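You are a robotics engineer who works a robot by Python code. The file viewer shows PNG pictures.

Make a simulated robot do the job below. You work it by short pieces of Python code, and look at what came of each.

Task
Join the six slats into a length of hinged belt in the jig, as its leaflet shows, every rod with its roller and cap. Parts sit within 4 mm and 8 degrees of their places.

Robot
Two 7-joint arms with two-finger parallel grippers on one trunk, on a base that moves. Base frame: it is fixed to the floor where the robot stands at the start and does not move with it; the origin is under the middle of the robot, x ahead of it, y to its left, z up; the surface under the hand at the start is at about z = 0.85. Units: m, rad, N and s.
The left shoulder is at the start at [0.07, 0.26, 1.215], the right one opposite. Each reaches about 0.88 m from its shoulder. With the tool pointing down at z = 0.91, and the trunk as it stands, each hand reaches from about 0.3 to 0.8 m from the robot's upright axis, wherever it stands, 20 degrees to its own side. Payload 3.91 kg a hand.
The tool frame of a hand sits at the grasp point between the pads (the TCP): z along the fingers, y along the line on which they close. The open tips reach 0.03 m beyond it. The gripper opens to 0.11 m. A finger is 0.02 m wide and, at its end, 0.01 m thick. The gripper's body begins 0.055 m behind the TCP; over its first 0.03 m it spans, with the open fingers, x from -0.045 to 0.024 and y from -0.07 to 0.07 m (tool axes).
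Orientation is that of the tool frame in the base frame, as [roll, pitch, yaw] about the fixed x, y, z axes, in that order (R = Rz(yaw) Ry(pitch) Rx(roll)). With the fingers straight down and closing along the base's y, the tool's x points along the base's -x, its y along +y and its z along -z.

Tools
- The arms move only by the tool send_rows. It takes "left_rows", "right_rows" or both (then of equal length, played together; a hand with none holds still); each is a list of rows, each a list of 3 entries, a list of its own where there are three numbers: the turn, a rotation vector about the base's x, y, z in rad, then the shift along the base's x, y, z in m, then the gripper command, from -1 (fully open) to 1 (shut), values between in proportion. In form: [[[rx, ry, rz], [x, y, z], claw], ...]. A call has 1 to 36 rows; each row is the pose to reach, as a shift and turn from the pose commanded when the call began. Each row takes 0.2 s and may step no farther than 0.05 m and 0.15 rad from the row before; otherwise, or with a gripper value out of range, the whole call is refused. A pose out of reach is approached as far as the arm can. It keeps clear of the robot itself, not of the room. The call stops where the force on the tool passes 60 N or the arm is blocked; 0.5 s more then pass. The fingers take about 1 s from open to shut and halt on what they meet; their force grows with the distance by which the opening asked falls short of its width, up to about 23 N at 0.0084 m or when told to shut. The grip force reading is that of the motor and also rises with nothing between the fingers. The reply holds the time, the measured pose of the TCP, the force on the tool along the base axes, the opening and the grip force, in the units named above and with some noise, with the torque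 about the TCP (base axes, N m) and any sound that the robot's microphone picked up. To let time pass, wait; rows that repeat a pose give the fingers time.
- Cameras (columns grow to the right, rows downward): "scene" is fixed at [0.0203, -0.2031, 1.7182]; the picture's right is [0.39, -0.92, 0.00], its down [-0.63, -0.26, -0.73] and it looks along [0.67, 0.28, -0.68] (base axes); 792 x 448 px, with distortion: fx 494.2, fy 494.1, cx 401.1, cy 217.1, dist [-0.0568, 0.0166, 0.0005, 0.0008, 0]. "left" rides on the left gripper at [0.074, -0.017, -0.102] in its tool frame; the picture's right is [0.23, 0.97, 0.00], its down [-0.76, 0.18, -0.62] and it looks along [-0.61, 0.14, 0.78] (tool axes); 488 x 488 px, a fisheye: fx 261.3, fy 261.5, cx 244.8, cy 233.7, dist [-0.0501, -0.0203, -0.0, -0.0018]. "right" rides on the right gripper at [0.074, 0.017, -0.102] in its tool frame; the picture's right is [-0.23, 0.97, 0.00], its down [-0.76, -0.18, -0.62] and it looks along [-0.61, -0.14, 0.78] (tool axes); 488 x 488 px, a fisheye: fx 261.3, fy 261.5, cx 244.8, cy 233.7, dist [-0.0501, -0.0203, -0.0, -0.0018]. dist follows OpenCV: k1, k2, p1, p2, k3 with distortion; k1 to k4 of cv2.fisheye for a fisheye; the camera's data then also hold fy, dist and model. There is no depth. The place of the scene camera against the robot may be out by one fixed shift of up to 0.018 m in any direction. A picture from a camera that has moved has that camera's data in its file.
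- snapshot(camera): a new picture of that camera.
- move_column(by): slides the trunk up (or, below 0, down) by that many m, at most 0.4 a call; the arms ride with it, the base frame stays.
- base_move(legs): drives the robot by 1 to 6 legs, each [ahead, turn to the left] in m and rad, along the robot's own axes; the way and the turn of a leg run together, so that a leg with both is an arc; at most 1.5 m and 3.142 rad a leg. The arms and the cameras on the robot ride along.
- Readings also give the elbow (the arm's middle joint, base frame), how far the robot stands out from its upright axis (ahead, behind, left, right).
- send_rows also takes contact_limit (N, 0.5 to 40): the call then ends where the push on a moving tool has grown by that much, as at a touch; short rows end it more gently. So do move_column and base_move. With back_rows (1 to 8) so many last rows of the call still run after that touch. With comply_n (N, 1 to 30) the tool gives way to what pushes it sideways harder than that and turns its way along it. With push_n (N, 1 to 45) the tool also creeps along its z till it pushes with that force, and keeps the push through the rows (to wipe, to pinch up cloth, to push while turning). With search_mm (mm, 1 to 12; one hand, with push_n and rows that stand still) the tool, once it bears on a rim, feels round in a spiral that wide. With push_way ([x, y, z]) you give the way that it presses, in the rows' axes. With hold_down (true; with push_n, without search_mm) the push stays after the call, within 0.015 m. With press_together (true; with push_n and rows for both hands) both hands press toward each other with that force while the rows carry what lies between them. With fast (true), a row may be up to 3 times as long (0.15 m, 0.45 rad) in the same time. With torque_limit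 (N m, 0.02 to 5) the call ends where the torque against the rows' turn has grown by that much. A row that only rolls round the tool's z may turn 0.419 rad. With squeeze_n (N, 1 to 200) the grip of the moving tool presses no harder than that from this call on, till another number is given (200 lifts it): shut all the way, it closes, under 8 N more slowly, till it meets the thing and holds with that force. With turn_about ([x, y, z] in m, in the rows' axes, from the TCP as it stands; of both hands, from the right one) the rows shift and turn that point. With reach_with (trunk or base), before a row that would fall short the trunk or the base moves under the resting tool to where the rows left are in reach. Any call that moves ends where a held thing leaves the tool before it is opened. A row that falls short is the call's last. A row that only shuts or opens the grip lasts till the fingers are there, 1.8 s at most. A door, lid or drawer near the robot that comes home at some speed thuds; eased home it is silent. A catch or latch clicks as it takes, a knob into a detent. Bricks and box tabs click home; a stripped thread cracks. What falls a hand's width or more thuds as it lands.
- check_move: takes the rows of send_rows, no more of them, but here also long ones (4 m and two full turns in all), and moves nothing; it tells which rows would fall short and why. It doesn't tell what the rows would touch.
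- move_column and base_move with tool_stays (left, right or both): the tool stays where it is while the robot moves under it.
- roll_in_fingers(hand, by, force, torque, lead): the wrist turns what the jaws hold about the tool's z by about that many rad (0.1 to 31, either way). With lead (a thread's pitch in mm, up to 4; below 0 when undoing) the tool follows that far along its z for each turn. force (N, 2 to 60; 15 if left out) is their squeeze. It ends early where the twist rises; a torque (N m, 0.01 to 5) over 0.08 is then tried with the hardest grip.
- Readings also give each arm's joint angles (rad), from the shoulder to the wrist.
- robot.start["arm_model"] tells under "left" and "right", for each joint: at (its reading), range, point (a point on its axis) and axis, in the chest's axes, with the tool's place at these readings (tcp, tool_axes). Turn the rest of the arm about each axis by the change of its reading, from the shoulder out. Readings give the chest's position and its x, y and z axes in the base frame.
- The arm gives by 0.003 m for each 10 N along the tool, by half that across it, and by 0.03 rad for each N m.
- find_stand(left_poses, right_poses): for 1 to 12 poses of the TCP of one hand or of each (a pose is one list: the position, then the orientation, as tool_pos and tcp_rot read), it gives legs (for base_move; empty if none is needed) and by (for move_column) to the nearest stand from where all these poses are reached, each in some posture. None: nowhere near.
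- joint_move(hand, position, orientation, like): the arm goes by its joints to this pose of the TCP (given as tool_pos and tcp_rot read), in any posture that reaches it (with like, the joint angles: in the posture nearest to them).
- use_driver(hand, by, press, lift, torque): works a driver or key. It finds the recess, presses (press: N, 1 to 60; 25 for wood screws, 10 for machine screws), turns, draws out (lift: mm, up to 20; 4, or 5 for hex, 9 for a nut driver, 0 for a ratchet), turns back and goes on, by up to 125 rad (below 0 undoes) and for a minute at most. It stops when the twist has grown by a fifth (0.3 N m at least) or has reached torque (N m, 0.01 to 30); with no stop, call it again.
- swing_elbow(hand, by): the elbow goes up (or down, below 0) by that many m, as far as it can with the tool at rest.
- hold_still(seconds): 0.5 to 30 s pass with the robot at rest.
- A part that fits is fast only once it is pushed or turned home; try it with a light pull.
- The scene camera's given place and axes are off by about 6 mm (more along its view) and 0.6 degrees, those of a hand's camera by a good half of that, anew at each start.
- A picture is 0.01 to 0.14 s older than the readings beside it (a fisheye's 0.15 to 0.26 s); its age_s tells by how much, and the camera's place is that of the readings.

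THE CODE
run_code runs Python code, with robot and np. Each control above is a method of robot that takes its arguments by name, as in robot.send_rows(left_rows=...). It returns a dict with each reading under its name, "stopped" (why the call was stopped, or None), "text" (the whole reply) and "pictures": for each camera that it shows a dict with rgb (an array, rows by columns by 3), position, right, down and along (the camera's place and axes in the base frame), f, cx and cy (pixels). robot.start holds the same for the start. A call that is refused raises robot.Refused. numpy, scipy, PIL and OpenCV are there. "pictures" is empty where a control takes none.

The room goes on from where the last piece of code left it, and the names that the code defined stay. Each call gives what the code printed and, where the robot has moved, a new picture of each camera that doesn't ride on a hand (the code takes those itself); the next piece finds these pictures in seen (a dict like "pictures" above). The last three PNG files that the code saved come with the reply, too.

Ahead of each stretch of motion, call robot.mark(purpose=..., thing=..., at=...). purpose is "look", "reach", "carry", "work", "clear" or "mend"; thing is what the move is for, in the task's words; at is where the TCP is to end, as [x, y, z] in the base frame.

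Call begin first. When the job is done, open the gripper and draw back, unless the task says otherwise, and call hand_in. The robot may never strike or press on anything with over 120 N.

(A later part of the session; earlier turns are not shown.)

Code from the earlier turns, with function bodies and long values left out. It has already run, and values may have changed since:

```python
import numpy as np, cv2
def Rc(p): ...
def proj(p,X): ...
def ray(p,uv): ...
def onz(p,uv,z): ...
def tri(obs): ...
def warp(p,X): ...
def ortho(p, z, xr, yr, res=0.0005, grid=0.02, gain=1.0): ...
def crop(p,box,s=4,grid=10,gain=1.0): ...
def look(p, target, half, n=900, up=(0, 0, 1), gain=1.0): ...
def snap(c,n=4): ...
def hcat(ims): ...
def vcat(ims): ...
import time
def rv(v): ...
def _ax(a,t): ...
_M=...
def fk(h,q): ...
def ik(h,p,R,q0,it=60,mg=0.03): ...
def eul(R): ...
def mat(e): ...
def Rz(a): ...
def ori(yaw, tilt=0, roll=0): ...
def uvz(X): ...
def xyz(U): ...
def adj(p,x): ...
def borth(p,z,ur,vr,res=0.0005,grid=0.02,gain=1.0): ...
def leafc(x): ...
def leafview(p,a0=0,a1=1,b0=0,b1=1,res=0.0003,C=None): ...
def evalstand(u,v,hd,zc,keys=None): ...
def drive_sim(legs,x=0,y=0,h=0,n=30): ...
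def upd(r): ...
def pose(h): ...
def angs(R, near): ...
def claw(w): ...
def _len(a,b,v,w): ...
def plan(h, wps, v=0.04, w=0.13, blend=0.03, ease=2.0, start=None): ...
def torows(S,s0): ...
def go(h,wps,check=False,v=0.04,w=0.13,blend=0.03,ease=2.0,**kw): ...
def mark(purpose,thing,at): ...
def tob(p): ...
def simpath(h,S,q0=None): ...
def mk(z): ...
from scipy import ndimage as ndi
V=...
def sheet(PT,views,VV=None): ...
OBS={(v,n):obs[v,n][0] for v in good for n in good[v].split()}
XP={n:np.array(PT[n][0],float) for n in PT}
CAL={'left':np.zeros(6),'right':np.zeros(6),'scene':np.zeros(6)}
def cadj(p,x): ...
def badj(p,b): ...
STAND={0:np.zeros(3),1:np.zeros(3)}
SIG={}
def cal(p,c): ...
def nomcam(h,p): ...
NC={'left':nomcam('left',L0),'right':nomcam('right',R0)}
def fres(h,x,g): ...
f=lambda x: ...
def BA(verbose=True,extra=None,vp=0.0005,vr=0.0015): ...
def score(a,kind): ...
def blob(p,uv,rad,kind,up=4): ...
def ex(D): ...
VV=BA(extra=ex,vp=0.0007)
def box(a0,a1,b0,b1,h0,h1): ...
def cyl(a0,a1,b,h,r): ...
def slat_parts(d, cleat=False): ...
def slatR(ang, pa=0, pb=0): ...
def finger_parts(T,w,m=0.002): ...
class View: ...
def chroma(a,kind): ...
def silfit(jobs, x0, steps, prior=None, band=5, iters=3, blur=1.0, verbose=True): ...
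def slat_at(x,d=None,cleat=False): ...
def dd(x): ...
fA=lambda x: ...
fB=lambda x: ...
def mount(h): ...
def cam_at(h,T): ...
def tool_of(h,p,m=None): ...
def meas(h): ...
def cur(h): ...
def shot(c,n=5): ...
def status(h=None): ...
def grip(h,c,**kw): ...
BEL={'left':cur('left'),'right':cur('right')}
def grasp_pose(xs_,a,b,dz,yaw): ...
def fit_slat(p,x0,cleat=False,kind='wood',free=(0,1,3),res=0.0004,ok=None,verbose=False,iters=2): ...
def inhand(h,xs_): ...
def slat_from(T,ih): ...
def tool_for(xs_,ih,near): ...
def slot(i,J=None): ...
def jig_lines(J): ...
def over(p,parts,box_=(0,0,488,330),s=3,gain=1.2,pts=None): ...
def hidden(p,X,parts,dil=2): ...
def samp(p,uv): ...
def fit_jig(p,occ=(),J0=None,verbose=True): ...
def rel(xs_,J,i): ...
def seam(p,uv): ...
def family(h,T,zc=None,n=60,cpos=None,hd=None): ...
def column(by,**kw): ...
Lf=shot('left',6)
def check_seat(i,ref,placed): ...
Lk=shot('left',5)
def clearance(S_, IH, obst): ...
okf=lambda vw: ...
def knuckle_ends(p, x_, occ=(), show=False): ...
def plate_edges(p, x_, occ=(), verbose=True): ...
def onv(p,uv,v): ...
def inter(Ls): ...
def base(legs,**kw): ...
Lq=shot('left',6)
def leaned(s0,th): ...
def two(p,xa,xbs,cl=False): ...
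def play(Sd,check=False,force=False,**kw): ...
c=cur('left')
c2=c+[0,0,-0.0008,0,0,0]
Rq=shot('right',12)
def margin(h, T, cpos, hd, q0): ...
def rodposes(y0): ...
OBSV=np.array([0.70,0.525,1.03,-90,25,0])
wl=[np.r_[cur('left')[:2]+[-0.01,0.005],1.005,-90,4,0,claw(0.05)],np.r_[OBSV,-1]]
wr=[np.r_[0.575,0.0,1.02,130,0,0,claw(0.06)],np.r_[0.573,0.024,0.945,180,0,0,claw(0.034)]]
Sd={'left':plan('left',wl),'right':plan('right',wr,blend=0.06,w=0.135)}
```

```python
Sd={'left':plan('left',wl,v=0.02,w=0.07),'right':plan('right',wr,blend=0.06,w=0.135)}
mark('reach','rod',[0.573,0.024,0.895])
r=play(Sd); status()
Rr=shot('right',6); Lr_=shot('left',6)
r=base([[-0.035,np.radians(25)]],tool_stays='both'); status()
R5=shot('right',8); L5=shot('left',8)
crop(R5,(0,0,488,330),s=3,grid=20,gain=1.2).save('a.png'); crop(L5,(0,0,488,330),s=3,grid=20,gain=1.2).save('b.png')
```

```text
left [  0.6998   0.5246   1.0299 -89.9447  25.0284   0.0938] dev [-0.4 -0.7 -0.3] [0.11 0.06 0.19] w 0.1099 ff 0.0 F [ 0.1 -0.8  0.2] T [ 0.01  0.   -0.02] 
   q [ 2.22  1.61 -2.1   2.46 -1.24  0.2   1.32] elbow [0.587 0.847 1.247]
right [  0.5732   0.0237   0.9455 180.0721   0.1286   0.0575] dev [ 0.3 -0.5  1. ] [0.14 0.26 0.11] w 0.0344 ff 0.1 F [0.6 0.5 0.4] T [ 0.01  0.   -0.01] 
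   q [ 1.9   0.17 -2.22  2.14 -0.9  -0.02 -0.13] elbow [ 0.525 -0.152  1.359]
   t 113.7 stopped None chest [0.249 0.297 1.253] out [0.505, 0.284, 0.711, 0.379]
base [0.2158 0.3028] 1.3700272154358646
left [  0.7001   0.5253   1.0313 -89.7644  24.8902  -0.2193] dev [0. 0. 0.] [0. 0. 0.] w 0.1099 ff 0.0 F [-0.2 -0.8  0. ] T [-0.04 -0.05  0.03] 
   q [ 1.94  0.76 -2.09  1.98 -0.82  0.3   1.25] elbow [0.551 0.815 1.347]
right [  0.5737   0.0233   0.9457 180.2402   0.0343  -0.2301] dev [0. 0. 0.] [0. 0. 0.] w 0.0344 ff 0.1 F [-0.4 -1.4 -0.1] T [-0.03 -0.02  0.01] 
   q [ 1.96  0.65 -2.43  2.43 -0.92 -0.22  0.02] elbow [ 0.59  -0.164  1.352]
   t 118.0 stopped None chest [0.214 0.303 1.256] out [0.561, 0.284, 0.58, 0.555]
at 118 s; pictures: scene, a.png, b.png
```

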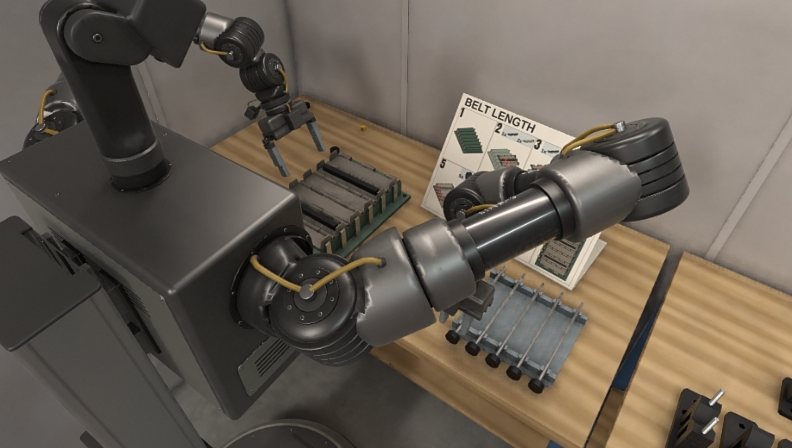

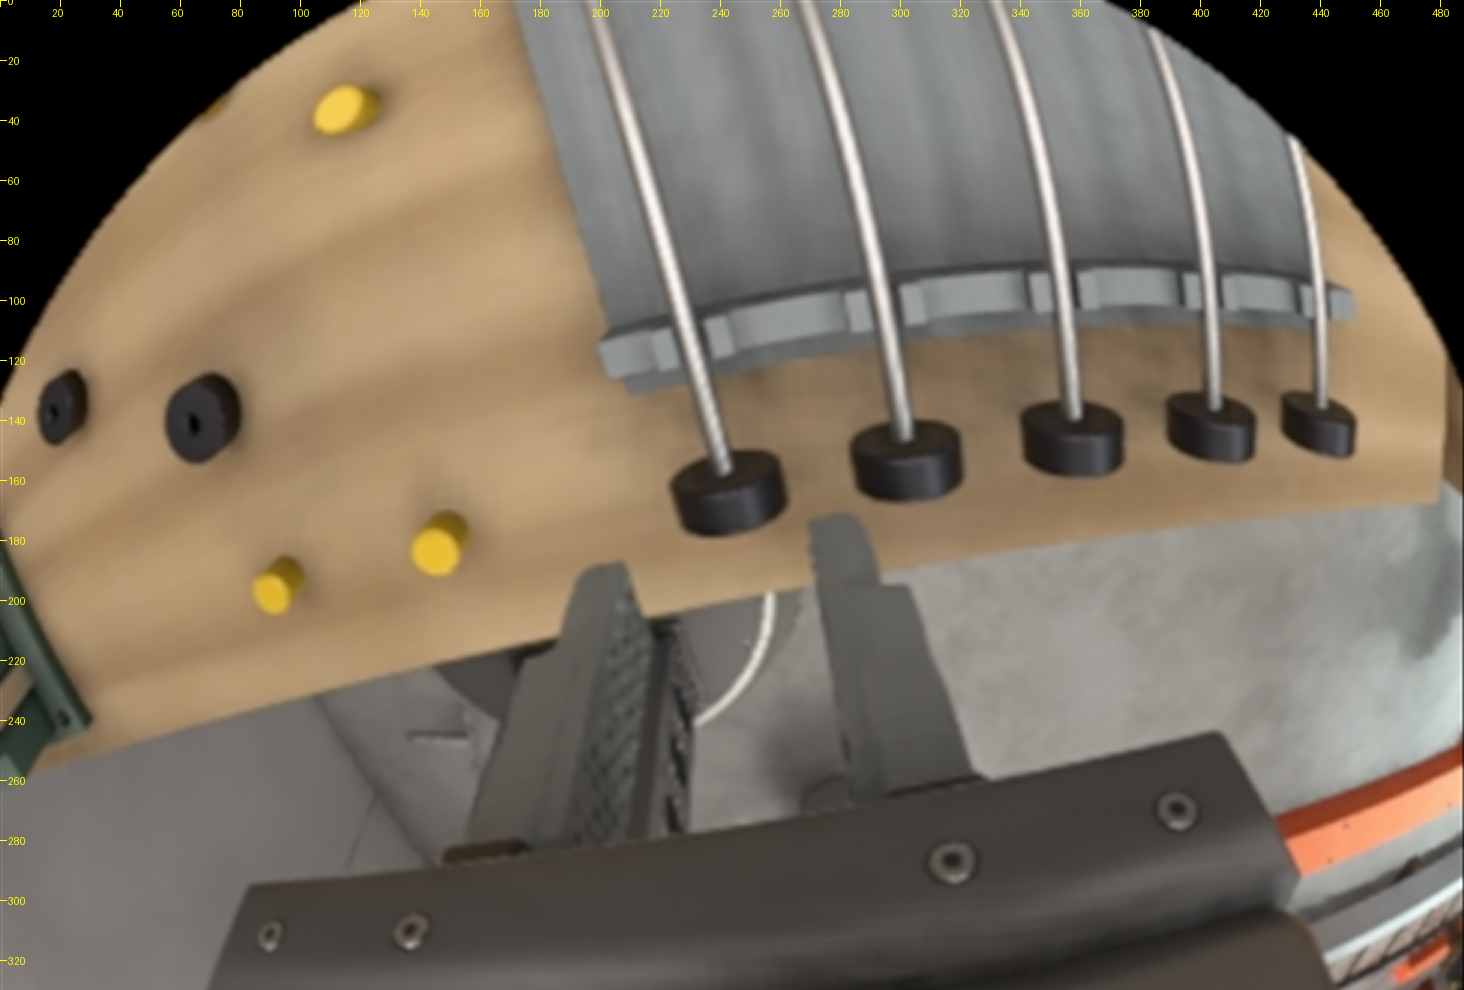

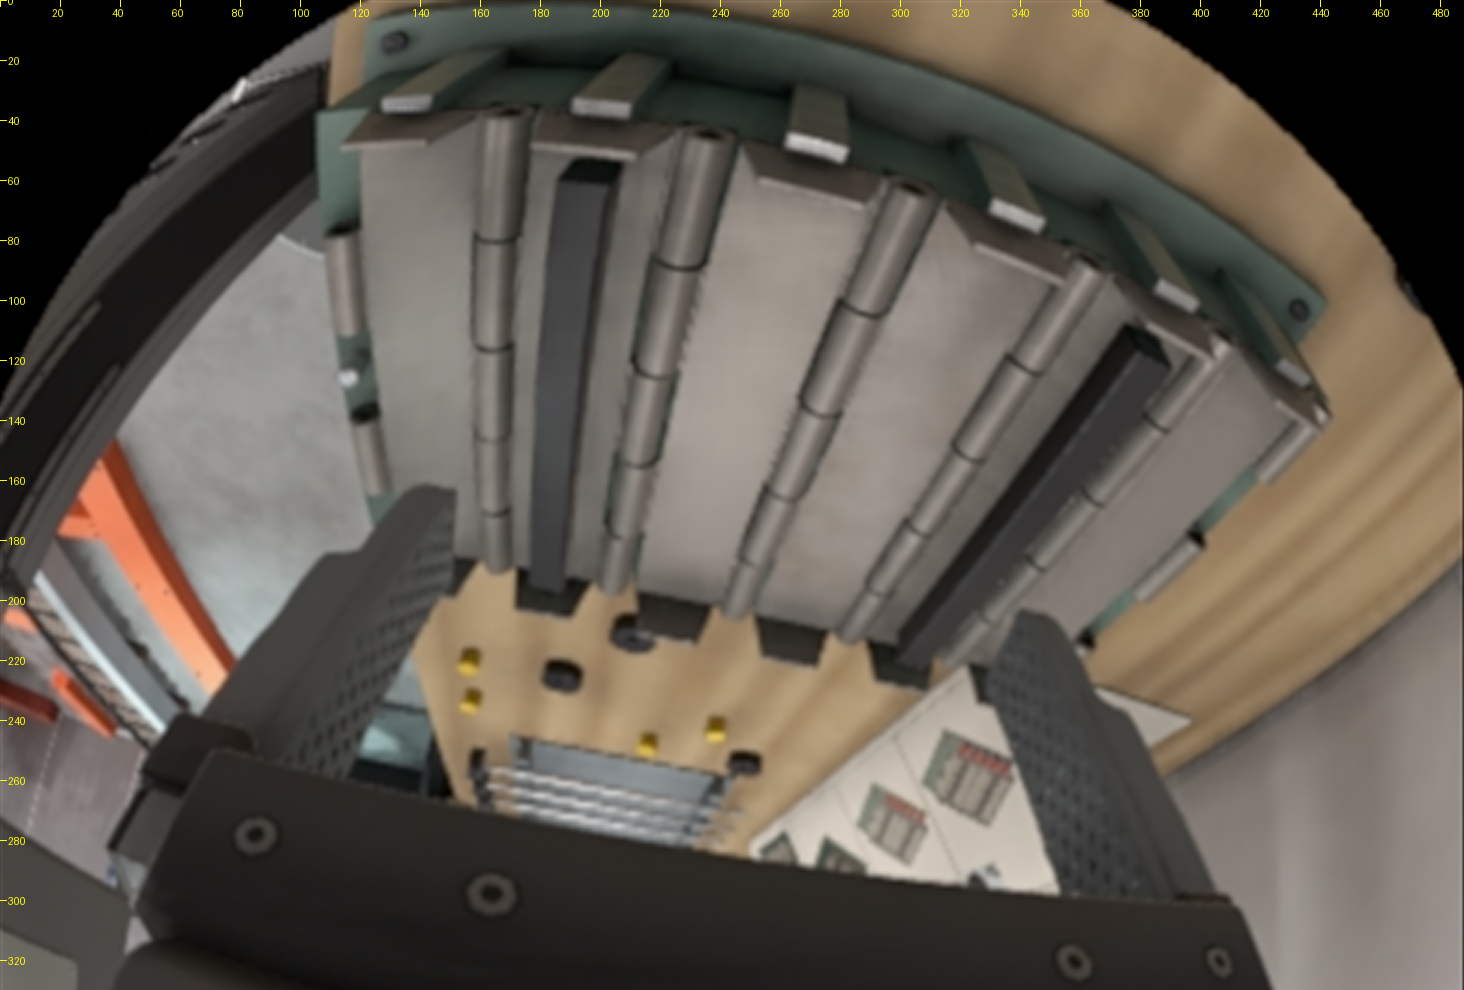

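```python
def rawcam(p):
    m=NC[p['cam']]; T=p['tool']; R=ori(*T[3:6]); q=dict(p); q['position']=T[:3]+R@m['position']
    for k in ['right','down','along']: q[k]=R@m[k]
    return q
STAND[2]=np.zeros(3); STAND[3]=np.zeros(3)
new={'Lf':(Lf,1),'Lk':(Lk,1),'Lq':(Lq,2),'Rq':(Rq,2),'Rr':(Rr,2),'Lr':(Lr_,2),'R5':(R5,3),'L5':(L5,3)}
for n,(p,st) in new.items(): V[n]=(rawcam(p),p['cam'],st); VV[n]=p
XP['scr4']=np.array([0.8775,0.578,0.862])
PT3={n:(XP[n],{'cap':0.008,'rol':0.013,'scr':0.004,'pin':0.004,'hea':0.011}[n[:3]],{'cap':'y','rol':'k','scr':'g','pin':'w','hea':'k'}[n[:3]]) for n in XP if not n.startswith('post')}
obs3,im=sheet(PT3,list(new),VV); im.save('a.png')
PT4={n:(XP[n],0.004,'w') for n in sorted(XP) if n.startswith('post')}
obs4,im=sheet(PT4,['Lf','Lk','Lr','L5'],VV); im.resize((int(im.width*1.4),int(im.height*1.4))).save('b.png')
```

```text
at 118 s; pictures: a.png, b.png
```

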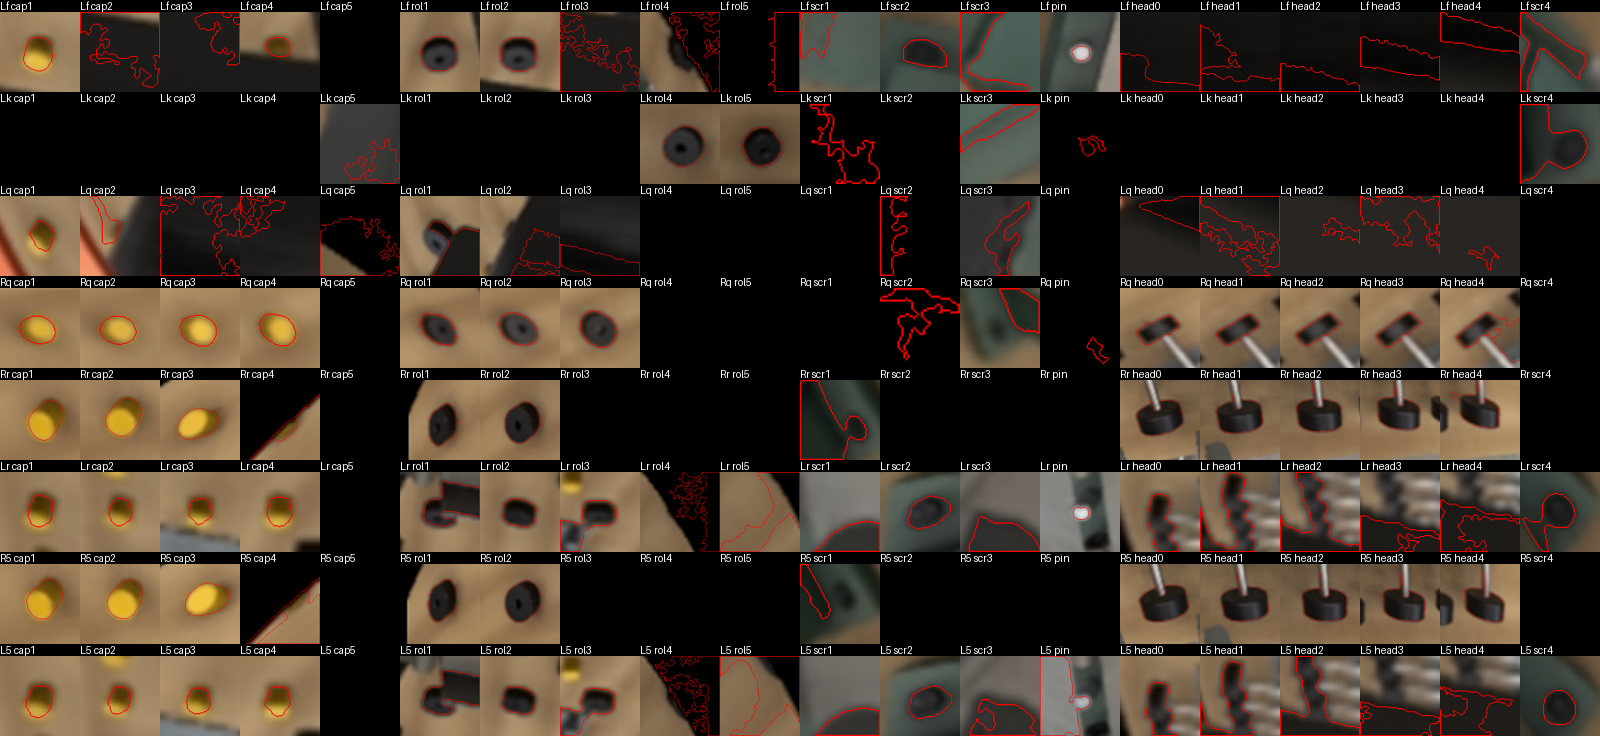

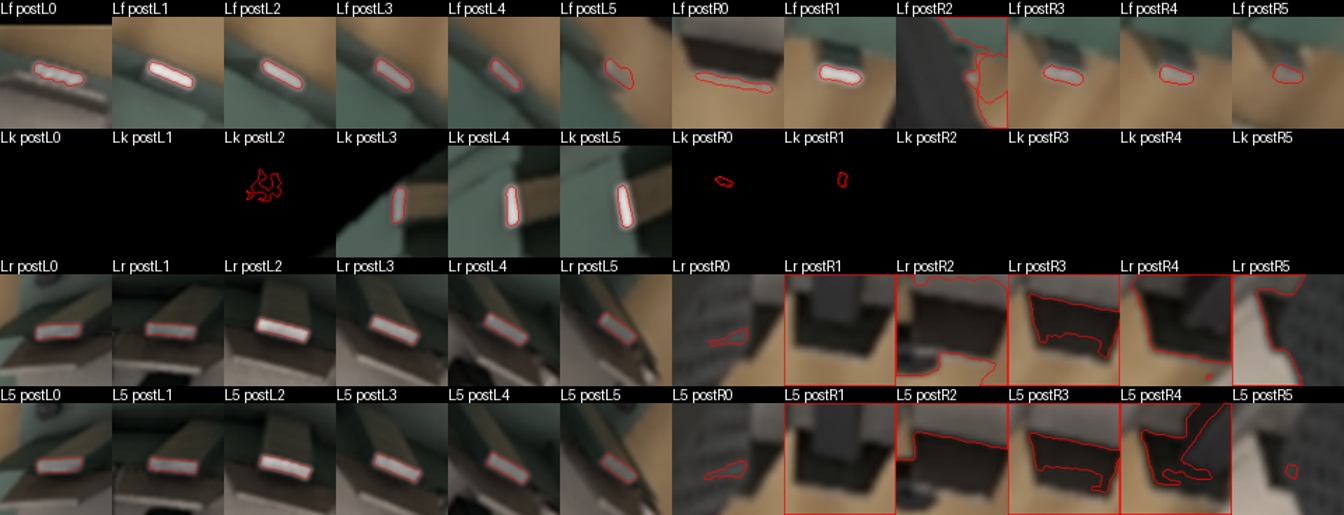

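```python
g3={'Lf':'rol1 rol2 pin scr2','Lk':'rol4 rol5','Rq':'cap1 cap2 cap3 cap4 rol1 rol2 rol3 head0 head1 head2 head3','Rr':'cap1 cap2 cap3 rol1 rol2','Lr':'rol2 scr2 pin','R5':'cap1 cap2 cap3 rol1 rol2','L5':'rol2 rol3 scr2 scr4'}
for v in g3:
    for n in g3[v].split(): OBS[v,n]=obs3[v,n][0]; SIG[v,n]=0.6 if n.startswith('scr') else 0.35
for v in ('Rr','R5'):
    for k in range(5):   # fill the shank's notch before taking the centroid
        n='head%d'%k; p=VV[v]; uv=proj(p,XP[n]); rad=0.011*p['f']/np.linalg.norm(XP[n]-p['position']); c_,rr,a,m=blob(p,uv,rad,'k')
        hl=cv2.convexHull(np.argwhere(m)[:,::-1].astype(np.int32)); M_=cv2.moments(hl); nn=(m.shape[0]-1)/2
        OBS[v,n]=uv+(np.array([M_['m10'],M_['m01']])/M_['m00']-nn)/4; SIG[v,n]=0.35
g4={'Lf':'L0 L1 L2 L3 L4 R1 R3 R4 R5','Lk':'L4 L5','Lr':'L0 L1 L2 L3 L4 L5','L5':'L0 L1 L2 L3 L4 L5'}
for v in g4:
    for n in g4[v].split(): OBS[v,'post'+n]=obs4[v,'post'+n][0]; SIG[v,'post'+n]=0.35
CAL0={k:v.copy() for k,v in CAL.items()}
def ex(D):
    r=[]
    for g in ['cap','rol','scr','head','post']:
        z=np.array([D[n][2] for n in D if n.startswith(g)])
        if len(z): r+=list((z-z.mean())/0.0004)
    for s_ in 'LR':
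        Pp=np.array([D['post%s%d'%(s_,i)] for i in range(6)]); r+=list((np.diff(Pp,2,axis=0)/0.0003).ravel()); r.append((np.linalg.norm(Pp[5]-Pp[0])-0.25)/0.0003)
    return np.array(r)
t0=time.time(); VV.update(BA(extra=ex,vp=0.0006)); print(time.time()-t0)
```

```text
left [-1.3369 -0.5561  2.8311  3.8797  2.6753 -2.4439] sd [0.3 0.4 0.7 1.4 1.4 1.1]
right [ 2.1291  0.4014 -2.0602 -0.3463 -1.6823  4.9954] sd [0.3 0.4 0.8 1.8 1.4 1.2]
scene [14.2402 16.0757 17.5479  4.1689  2.026  -7.284 ] sd [2.7 2.2 1.9 2.3 2.7 2.3]
{0: array([0.0012, 0.0012, 0.    ]), 1: array([0., 0., 0.]), 2: array([-0.0001,  0.0013, -0.0024]), 3: array([-0.0008,  0.0017,  0.0007])} [ 0.0012  0.0096 -0.0001]
L0 [-0.   0.2 -1.  -0.1 -1.8 -0. ] rms 0.19 []
L1 [ 0.1  1.1  0.5 -5.4  0.8  0.6] rms 0.22 []
L2 [-0.4  0.4  0.4 -0.7 -0.8  1.7] rms 0.23 []
R0 [-0.2 -0.2 -0.3  1.1  1.1 -2.5] rms 0.33 [('head0', 0.8), ('head4', 0.7)]
R2 [-0.2  0.3  0.7 -2.2  1.2 -0.5] rms 0.24 []
S0 [ 0.   0.   0.   0.1  0.  -0.1] rms 0.22 []
L3 [ 1.  -0.4  0.2  0.1  0.9  0.2] rms 0.71 [('scr2', 1.3)]
Lf [-0.1 -0.3  0.3  0.6  0.6 -0.8] rms 0.12 []
Lk [-0.6 -0.4 -0.7  0.9 -2.2  0.2] rms 0.20 []
Rq [ 0.4 -0.   0.2 -0.1  2.4 -1.1] rms 0.35 [('head3', 0.8)]
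Rr [ 0.5  1.2 -2.  -0.6 -6.3 18.9] rms 0.68 [('rol1', 0.8), ('head1', 1.1), ('head2', 1.3)]
Lr [-0.1 -0.2 -0.2  0.2  0.4 -0.2] rms 0.30 [('scr2', 0.8)]
R5 [-0.3  0.   0.3  0.5 -1.6  0.6] rms 0.58 [('head1', 1.2), ('head3', 0.8)]
L5 [ 0.1 -1.1  0.8  3.2  1.8 -0.9] rms 1.58 [('rol3', 4.9), ('scr2', 0.8)]
cap1 [0.5785 0.1744 0.8571] [0.6 0.6 0.8]
cap2 [0.5742 0.1112 0.8571] [0.6 0.6 0.8]
cap3 [0.7099 0.0947 0.8571] [0.7 0.6 0.8]
cap4 [0.753  0.1439 0.8572] [0.7 0.6 0.9]
cap5 [1.0685 0.6433 0.8571] [1.1 1.  0.9]
rol1 [0.6828 0.2469 0.8542] [0.6 0.5 0.8]
rol2 [0.6422 0.1759 0.8543] [0.6 0.5 0.8]
rol3 [0.7858 0.0885 0.8549] [0.7 0.6 0.9]
rol4 [0.9286 0.6379 0.8543] [0.7 0.7 0.9]
rol5 [1.0661 0.8869 0.8544] [1.2 1.3 0.9]
scr1 [0.5624 0.3541 0.8605] [0.6 0.6 0.9]
scr2 [0.5632 0.5794 0.8604] [0.6 0.5 0.8]
scr3 [0.8782 0.3534 0.8604] [0.9 0.9 0.9]
pin [0.568  0.4661 0.9107] [0.5 0.5 0.9]
head0 [0.5745 0.025  0.8722] [0.7 0.6 1. ]
head1 [ 0.5756 -0.0189  0.8719] [0.8 0.6 1. ]
head2 [ 0.5759 -0.0631  0.8719] [0.8 0.6 0.9]
head3 [ 0.5765 -0.1075  0.8715] [0.8 0.7 0.9]
head4 [ 0.577  -0.1505  0.8717] [0.9 0.8 1. ]
postL0 [0.5954 0.5717 0.9143] [0.5 0.4 0.7]
postL1 [0.6455 0.5718 0.9142] [0.5 0.4 0.7]
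postR0 [0.5949 0.3604 0.9143] [0.5 0.5 0.7]
postR1 [0.6449 0.3603 0.9143] [0.5 0.5 0.7]
postR2 [0.695  0.3602 0.9143] [0.5 0.5 0.7]
postR3 [0.7449 0.36   0.9143] [0.5 0.5 0.7]
postR4 [0.7949 0.3599 0.9143] [0.5 0.5 0.7]
postL2 [0.6956 0.5717 0.9142] [0.5 0.4 0.7]
postL3 [0.7456 0.5717 0.9142] [0.5 0.4 0.7]
postL4 [0.7956 0.5716 0.9141] [0.5 0.5 0.7]
postL5 [0.8456 0.5715 0.9141] [0.5 0.5 0.7]
postR5 [0.8448 0.3597 0.9143] [0.6 0.6 0.8]
scr4 [0.8786 0.5781 0.8604] [1.2 1.1 1. ]
6.219907283782959
at 118 s; pictures: none, as the robot has not moved
```

```python
for k in list(OBS):
    if k[0] in ('Rr','Lr') or k==('L5','rol3') or (k[0]=='R5' and k[1].startswith('head')) or k==('L3','scr2'): del OBS[k]
VV.update(BA(extra=ex,vp=0.0006,verbose=True))
```

```text
left [-1.1382 -0.727   2.5199  2.5541  1.465  -2.6374] sd [0.3 0.4 0.8 1.5 1.5 1.1]
right [ 1.8489  0.3284 -2.1967 -0.676  -0.106   3.8565] sd [0.3 0.5 0.9 2.  1.4 1.3]
scene [13.7864 16.1263 17.7943  4.4684  2.3842 -7.3375] sd [2.8 2.2 1.9 2.3 2.7 2.3]
{0: array([ 0.0012,  0.0016, -0.0006]), 1: array([0., 0., 0.]), 2: array([-0.0001,  0.0009,  0.0002]), 3: array([-0.0005,  0.0011,  0.0018])} [ 0.0013  0.0096 -0.0001]
L0 [-0.   0.1 -0.9  0.3 -1.3 -0.5] rms 0.19 []
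L1 [ 0.2  1.1  0.6 -4.9  1.1  0.3] rms 0.20 []
L2 [-0.3  0.3  0.4 -0.4 -0.4  1.5] rms 0.22 []
R0 [-0.2 -0.3 -0.2  1.   0.1 -1.1] rms 0.18 []
R2 [-0.2  0.5  0.3 -2.  -0.1  0.6] rms 0.20 []
S0 [ 0.   0.   0.   0.1  0.  -0.1] rms 0.20 []
L3 [ 0.9 -0.3  0.1  0.4  0.9  0.1] rms 0.31 []
Lf [-0.1 -0.2  0.2  0.6  1.  -0.7] rms 0.14 []
Lk [-0.7 -0.3 -0.9  1.  -2.3  0.1] rms 0.20 []
Rq [ 0.1  0.  -0.1  0.2  0.1  0.2] rms 0.13 []
R5 [-0.2  0.3 -0.3 -0.1 -0.7 -0.3] rms 0.14 []
L5 [ 0.  -1.1  0.5  1.2  0.5  0. ] rms 0.32 [('scr2', 0.7)]
cap1 [0.5784 0.1745 0.8576] [0.6 0.6 0.9]
cap2 [0.5742 0.1111 0.8574] [0.7 0.6 0.9]
cap3 [0.71   0.0946 0.8575] [0.7 0.6 0.9]
cap4 [0.7529 0.1439 0.8577] [0.7 0.6 1. ]
cap5 [1.0685 0.6432 0.8575] [1.1 1.  1. ]
rol1 [0.6827 0.2469 0.8548] [0.6 0.5 0.9]
rol2 [0.6422 0.1758 0.8551] [0.6 0.6 0.9]
rol3 [0.7861 0.0886 0.855 ] [0.8 0.6 1. ]
rol4 [0.9285 0.6377 0.8548] [0.7 0.7 1. ]
rol5 [1.0661 0.8865 0.8549] [1.2 1.3 1. ]
scr1 [0.5623 0.3541 0.861 ] [0.7 0.6 1. ]
scr2 [0.5633 0.5793 0.8609] [0.6 0.6 1. ]
scr3 [0.8781 0.3534 0.861 ] [0.9 0.9 1.1]
pin [0.568  0.4661 0.9107] [0.5 0.5 1.3]
head0 [0.5753 0.0244 0.873 ] [0.8 0.7 1.2]
head1 [ 0.5754 -0.0191  0.8731] [0.8 0.7 1.2]
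head2 [ 0.5755 -0.0629  0.8731] [0.9 0.7 1.2]
head3 [ 0.5754 -0.1071  0.873 ] [0.9 0.7 1.2]
head4 [ 0.5751 -0.15    0.8731] [1.1 0.9 1.2]
postL0 [0.5953 0.5717 0.9146] [0.5 0.5 0.8]
postL1 [0.6454 0.5717 0.9147] [0.5 0.4 0.8]
postR0 [0.5948 0.3604 0.9147] [0.6 0.5 0.9]
postR1 [0.6449 0.3603 0.9147] [0.5 0.5 0.8]
postR2 [0.6949 0.3602 0.9147] [0.5 0.5 0.8]
postR3 [0.7448 0.36   0.9147] [0.5 0.5 0.8]
postR4 [0.7948 0.3598 0.9147] [0.5 0.5 0.8]
postL2 [0.6954 0.5716 0.9147] [0.5 0.4 0.8]
postL3 [0.7454 0.5716 0.9146] [0.5 0.4 0.8]
postL4 [0.7955 0.5714 0.9146] [0.5 0.5 0.8]
postL5 [0.8455 0.5713 0.9145] [0.5 0.5 0.8]
postR5 [0.8448 0.3596 0.9147] [0.6 0.6 0.9]
scr4 [0.8784 0.5776 0.861 ] [1.3 1.1 1.1]
at 118 s; pictures: none, as the robot has not moved
```

```python
BEL['right']=tool_of('right',VV['R5']); BEL['left']=tool_of('left',VV['L5']); print(BEL)
JIG=dict(u0=0.5951,v0=0.4660,ang=-0.12,zk=0.908)
R5=shot('right',8); L5=shot('left',12)
src7=r'''
def basis(d):
    d=np.array(d,float); d/=np.linalg.norm(d); e=np.cross([0,0,1.],d) if abs(d[2])<0.9 else np.cross([1.,0,0],d); e/=np.linalg.norm(e); return d,e,np.cross(d,e)
_a48=np.linspace(0,2*np.pi,48,endpoint=False)
def cylw(c,d,r,a0,a1,r1=None):
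    d,e,f=basis(d); ring=np.cos(_a48)[:,None]*e+np.sin(_a48)[:,None]*f
    return np.vstack([c+d*a0+r*ring,c+d*a1+(r if r1 is None else r1)*ring])
def dirv(az,el=0): az,el=np.radians([az,el]); return np.array([np.cos(az)*np.cos(el),np.sin(az)*np.cos(el),np.sin(el)])
RD=dict(R=0.013,T=0.010,r=0.003,L=0.2245)
def rod_parts(c,d): return [cylw(c,d,RD['R'],-RD['T']/2,RD['T']/2),cylw(c,d,RD['r'],0,RD['T']/2+RD['L'])]
def lum(a): return (a.clip(0,255)[...,0]/255)
def fit_head(p,c,d,free=(0,1),verbose=False,extra=None):
    c=np.array(c,float); free=list(free); vw=View(p,c,0.026,0.022,0.00015,ax=basis(d)[1])
    def full(y): z=c.copy(); z[free]=y; return z
    ok=~ndi.binary_dilation(vw.mask([rod_parts(c,d)[1]]+(extra or []),1)>0.5,iterations=int(2.5*vw.px))
    y=silfit([(vw,lambda y: rod_parts(full(y),d)[:1],lum(vw.img),ok)],c[free],[1.5e-4]*len(free),iters=3,band=4,verbose=verbose)
    return full(y),vw
def shank(p,c,d,ss,occ=(),half=0.007):
    # offsets (m) of the shank's middle across the line of sight, at distances ss from the head's middle
    d=basis(d)[0]; out=[]; g=np.arange(-half,half+1e-9,0.0001)
    for s in ss:
        X=c+d*s; n=np.cross(X-p['position'],d); n/=np.linalg.norm(n)
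        pts=X+np.linspace(-0.003,0.003,7)[:,None,None]*d+g[None,:,None]*n
        if hidden(p,pts[::3,::35],occ,1).any(): continue
        pr=samp(p,proj(p,pts.reshape(-1,3))).reshape(pts.shape).mean(0); bg=pr[:12].mean(0)+(pr[-12:].mean(0)-pr[:12].mean(0))*np.linspace(0,1,len(g))[:,None]
        w=np.linalg.norm(pr-bg,axis=1); m=w.max(); k=np.where(w>0.3*m)[0]
        out.append((s,(g[k[0]]+g[k[-1]])/2,g[k[-1]]-g[k[0]],m,n))
    return out
'''
open('r.py','w').write(src7); exec(src7)
H0=[]; ims=[]
for k in range(5):
    c0=XP['head%d'%k].copy(); c0[2]=0.873
    c1,vw=fit_head(R5,c0,dirv(0)); c2,_=fit_head(R5,c0,dirv(0),free=(0,1,2)); H0.append(c1); ims.append(vw.show(rod_parts(c1,dirv(0))[:1],1))
    print(k,c1,c2,[(round(float(s),3),round(o*1000,2),round(w*1000,1)) for s,o,w,m,n in shank(R5,c1,dirv(0),[0.015,0.025,0.055,0.07,0.085,0.1,0.11])])
    print('   Rq',[(round(float(s),3),round(o*1000,2),round(w*1000,1)) for s,o,w,m,n in shank(VV['Rq'],c1,dirv(0),[0.02,0.06,0.1,0.14,0.18],half=0.008)])
hcat(ims).save('a.png')
```

```text
{'left': array([  0.6991,   0.5273,   1.03  , -89.6465,  24.8179,  -0.2221]), 'right': array([  0.5737,   0.0253,   0.9462, 180.3283,   0.031 ,  -0.2729])}
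0 [0.5744 0.0251 0.873 ] [0.5791 0.0237 0.8834] [(0.015, np.float64(-0.15), np.float64(4.3)), (0.025, np.float64(0.5), np.float64(3.0)), (0.055, np.float64(0.45), np.float64(3.1)), (0.07, np.float64(0.45), np.float64(2.9)), (0.085, np.float64(0.45), np.float64(2.7)), (0.1, np.float64(0.5), np.float64(2.6)), (0.11, np.float64(-0.3), np.float64(4.0))]
   Rq [(0.02, np.float64(-0.15), np.float64(5.3)), (0.06, np.float64(-0.15), np.float64(5.3)), (0.1, np.float64(-0.1), np.float64(4.8)), (0.14, np.float64(1.3), np.float64(7.8)), (0.18, np.float64(0.25), np.float64(6.9))]
1 [ 0.5743 -0.0194  0.873 ] [ 0.5789 -0.018   0.8832] [(0.015, np.float64(-0.2), np.float64(4.8)), (0.025, np.float64(0.7), np.float64(3.2)), (0.055, np.float64(0.55), np.float64(3.1)), (0.07, np.float64(0.6), np.float64(3.0)), (0.085, np.float64(0.6), np.float64(2.8)), (0.1, np.float64(-0.15), np.float64(4.1)), (0.11, np.float64(-0.25), np.float64(4.3))]
   Rq [(0.02, np.float64(-0.5), np.float64(5.2)), (0.06, np.float64(-0.55), np.float64(5.5)), (0.1, np.float64(-0.4), np.float64(4.4)), (0.14, np.float64(1.15), np.float64(7.5)), (0.18, np.float64(-0.0), np.float64(6.0))]
2 [ 0.5742 -0.0639  0.873 ] [ 0.5788 -0.06    0.8832] [(0.015, np.float64(-0.2), np.float64(5.0)), (0.025, np.float64(0.85), np.float64(3.1)), (0.055, np.float64(0.7), np.float64(3.2)), (0.07, np.float64(0.7), np.float64(3.0)), (0.085, np.float64(0.7), np.float64(2.8)), (0.1, np.float64(0.0), np.float64(4.2)), (0.11, np.float64(-0.2), np.float64(4.6))]
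   Rq [(0.02, np.float64(-0.9), np.float64(5.6)), (0.06, np.float64(-0.85), np.float64(5.3)), (0.1, np.float64(-0.7), np.float64(4.6)), (0.14, np.float64(-0.45), np.float64(11.3)), (0.18, np.float64(-0.55), np.float64(6.5))]
3 [ 0.574  -0.1085  0.873 ] [ 0.5786 -0.1018  0.8831] [(0.015, np.float64(-0.1), np.float64(5.4)), (0.025, np.float64(0.95), np.float64(3.3)), (0.055, np.float64(0.8), np.float64(3.4)), (0.07, np.float64(0.8), np.float64(3.2)), (0.085, np.float64(0.8), np.float64(3.0))]
   Rq [(0.02, np.float64(-1.15), np.float64(5.5)), (0.06, np.float64(-1.2), np.float64(5.4)), (0.1, np.float64(-0.95), np.float64(4.9)), (0.14, np.float64(0.25), np.float64(10.3)), (0.18, np.float64(-1.3), np.float64(6.4))]
4 [ 0.5738 -0.1531  0.873 ] [ 0.5781 -0.1444  0.8823] [(0.015, np.float64(-0.65), np.float64(6.5)), (0.025, np.float64(-0.3), np.float64(5.4))]
   Rq [(0.02, np.float64(-1.6), np.float64(5.6)), (0.06, np.float64(-1.5), np.float64(5.4)), (0.1, np.float64(-1.55), np.float64(4.9)), (0.14, np.float64(-1.75), np.float64(9.9)), (0.18, np.float64(-1.1), np.float64(5.6))]
at 118 s; pictures: a.png
```

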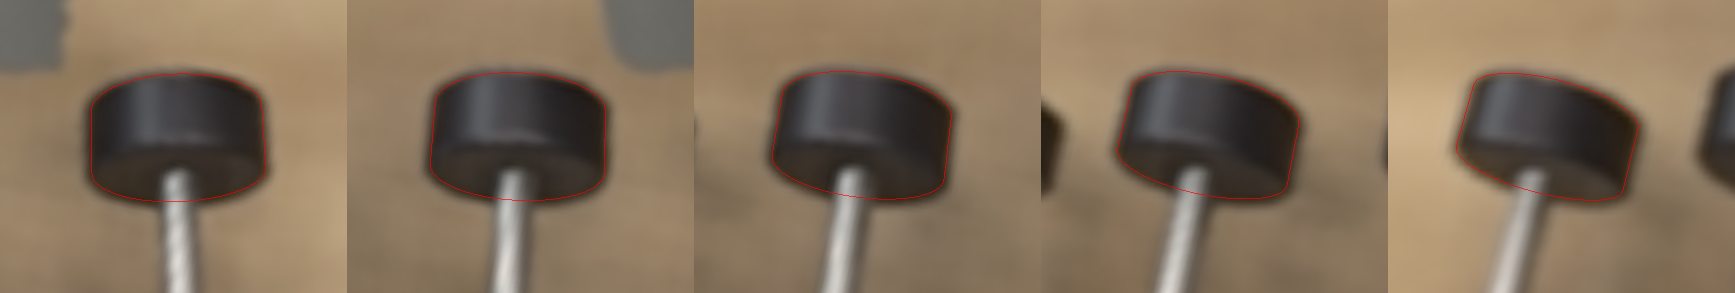

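```python
def go(h,wps,check=False,v=0.04,w=0.13,blend=0.03,ease=2.0,settle=0,**kw):
    S=plan(h,wps,v,w,blend,ease); S=np.vstack([S]+[S[-1:]]*settle)
    return play({h:S},check=check,**kw)
RD.update(R=0.0137,r=0.0025)
c1,vw=fit_head(R5,np.r_[0.575,0.025,0.8745],dirv(0)); print(c1)
g=np.array([c1[0]-0.0046,c1[1],0.8965,180,0,0])
mark('reach','rod',g)
r=go('right',[np.r_[g+[0,0,0.025,0,0,0],claw(0.033),0.02],np.r_[g,claw(0.033),0.012]],blend=0.008,ease=1.5)
R6=shot('right',5)
r=grip('right',1.0); status('right')
R7=shot('right',8)
c2,vw=fit_head(R7,c1,dirv(0)); print(c2,[(round(float(s),3),round(o*1000,2),round(w*1000,1)) for s,o,w,m,n in shank(R7,c2,dirv(0),[0.015,0.025,0.055,0.07,0.085,0.095])])
hcat([crop(R6,(140,0,340,260),s=4,grid=20,gain=1.3),crop(R7,(140,0,340,260),s=4,grid=20,gain=1.3)]).save('a.png')
```

```text
[0.5753 0.0247 0.8745]
right [  0.5707   0.0247   0.8965 180.       0.       0.    ] dev [-0.6 -2.4  0.4] [-0.42  0.17 -0.21] w 0.0269 ff 22.5 F [ 0.  -0.6 -0.2] T [-0.02 -0.   -0.01] 
   q [ 1.69  0.73 -2.24  2.35 -1.07 -0.33 -0.03] elbow [ 0.594 -0.182  1.275]
   t 120.1 stopped None chest [0.216 0.303 1.259] out [0.561, 0.284, 0.58, 0.574]
[0.5764 0.0245 0.8745] [(0.015, np.float64(-0.05), np.float64(5.9)), (0.025, np.float64(0.05), np.float64(2.7)), (0.055, np.float64(-0.5), np.float64(2.8)), (0.07, np.float64(-0.65), np.float64(2.7)), (0.085, np.float64(-0.85), np.float64(2.5)), (0.095, np.float64(-1.55), np.float64(3.5))]
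at 120 s; pictures: scene, a.png
```

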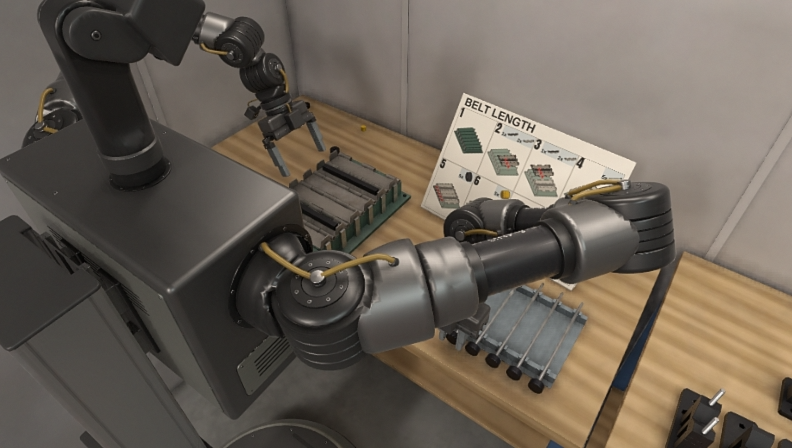

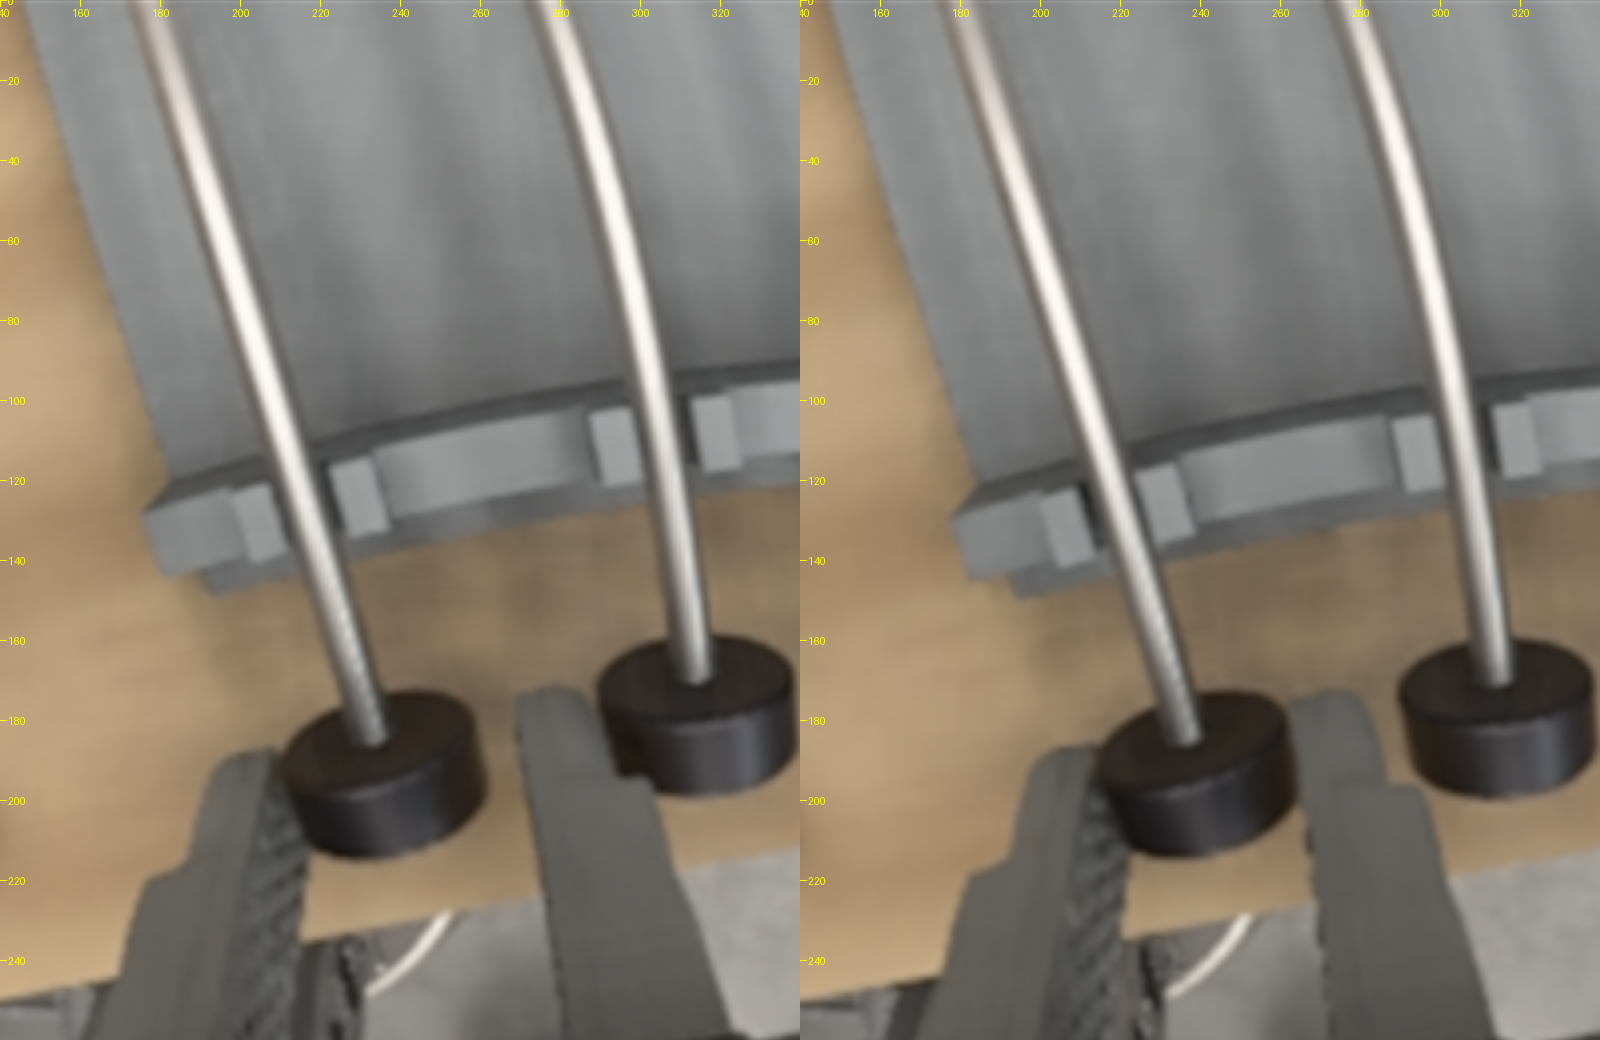

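```python
T=cur('right'); Rt=ori(*T[3:]); RH=(Rt.T@(c2-T[:3]),Rt.T@dirv(0)); print(RH)
def rod_from(T,RH): R=ori(*T[3:6]); return T[:3]+R@RH[0],R@RH[1]
HU=[0.6203,0.6707,0.7212,0.7713,0.8212]; ZH=0.908; VE=0.3662
def pre_pose(j,gap=0.018):
    return np.array([HU[j]-0.0005,VE-gap-RD['L']-0.005-RH[0][0],ZH+RH[0][2],269.88,0,0])
def rod_carry(j,up=0.048):
    c=cur('right'); p=pre_pose(j)
    return [np.r_[c[:2],c[2]+0.03,c[3:],1,0.02],np.r_[c[:2]+0.15*(p[:2]-c[:2]),c[2]+up,c[3]+20,0,0,1],np.r_[p[0],p[1]-0.012,p[2]+0.006,p[3:],1],np.r_[p,1,0.01]]
wps=rod_carry(0); S_=plan('right',wps,blend=0.015,w=0.12)
tips=np.array([rod_from(s_,RH)[0]+rod_from(s_,RH)[1]*0.2295 for s_ in S_]); print(len(S_),tips.max(0),tips.min(0))
mark('carry','rod',pre_pose(0))
r=go('right',wps,blend=0.015,w=0.12,settle=1); status('right')
R8=shot('right',10); L8=shot('left',12)
hc,hd=rod_from(cur('right'),RH); print(hc,hd)
c3,vw=fit_head(R8,hc,hd); print(c3,[(round(float(s),3),round(o*1000,2),round(w*1000,1)) for s,o,w,m,n in shank(R8,hc,hd,[0.015,0.025,0.04,0.055,0.07,0.085,0.095])])
tip=hc+hd*0.2295
v1=View(R8,hc+hd*0.05,0.07,0.02,0.0001,ax=[0,1,0]); v2=View(L8,tip,0.035,0.035,0.0001,ax=[1,0,0])
vcat([v1.show(rod_parts(hc,hd),1),hcat([v2.show(None,1),v2.show(rod_parts(hc,hd)+[cylw(np.r_[HU[0],VE,ZH],dirv(89.88),0.006,0,0.1)],1,each=True)])]).save('a.png')
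crop(L8,(0,0,488,330),s=3,grid=20,gain=1.2).save('b.png')
```

```text
(array([0.0057, 0.0002, 0.022 ]), array([ 1., -0.,  0.]))
17 [0.8068 0.3482 0.9211] [0.6205 0.0245 0.8795]
right [  0.6199   0.1118   0.9295 269.8645  -0.1565   0.0927] dev [ 0.1 -2.5 -1. ] [-0.03 -0.31  0.19] w 0.0268 ff 22.6 F [ 0.5  0.  -1.4] T [-0.07  0.    0.01] 
   q [ 1.7   0.5  -2.04  2.22 -1.17 -0.15 -1.45] elbow [ 0.638 -0.103  1.29 ]
   t 123.8 stopped None chest [0.216 0.303 1.259] out [0.561, 0.284, 0.58, 0.492]
[0.6201 0.1175 0.9075] [0.0024 1.     0.0027]
[0.6202 0.1176 0.9075] [(0.015, np.float64(-0.2), np.float64(5.8)), (0.025, np.float64(-0.35), np.float64(4.5)), (0.04, np.float64(-1.0), np.float64(3.6)), (0.055, np.float64(-1.0), np.float64(3.6)), (0.07, np.float64(-1.05), np.float64(2.9)), (0.085, np.float64(-1.6), np.float64(3.6)), (0.095, np.float64(-1.7), np.float64(3.6))]
at 124 s; pictures: scene, a.png, b.png
```

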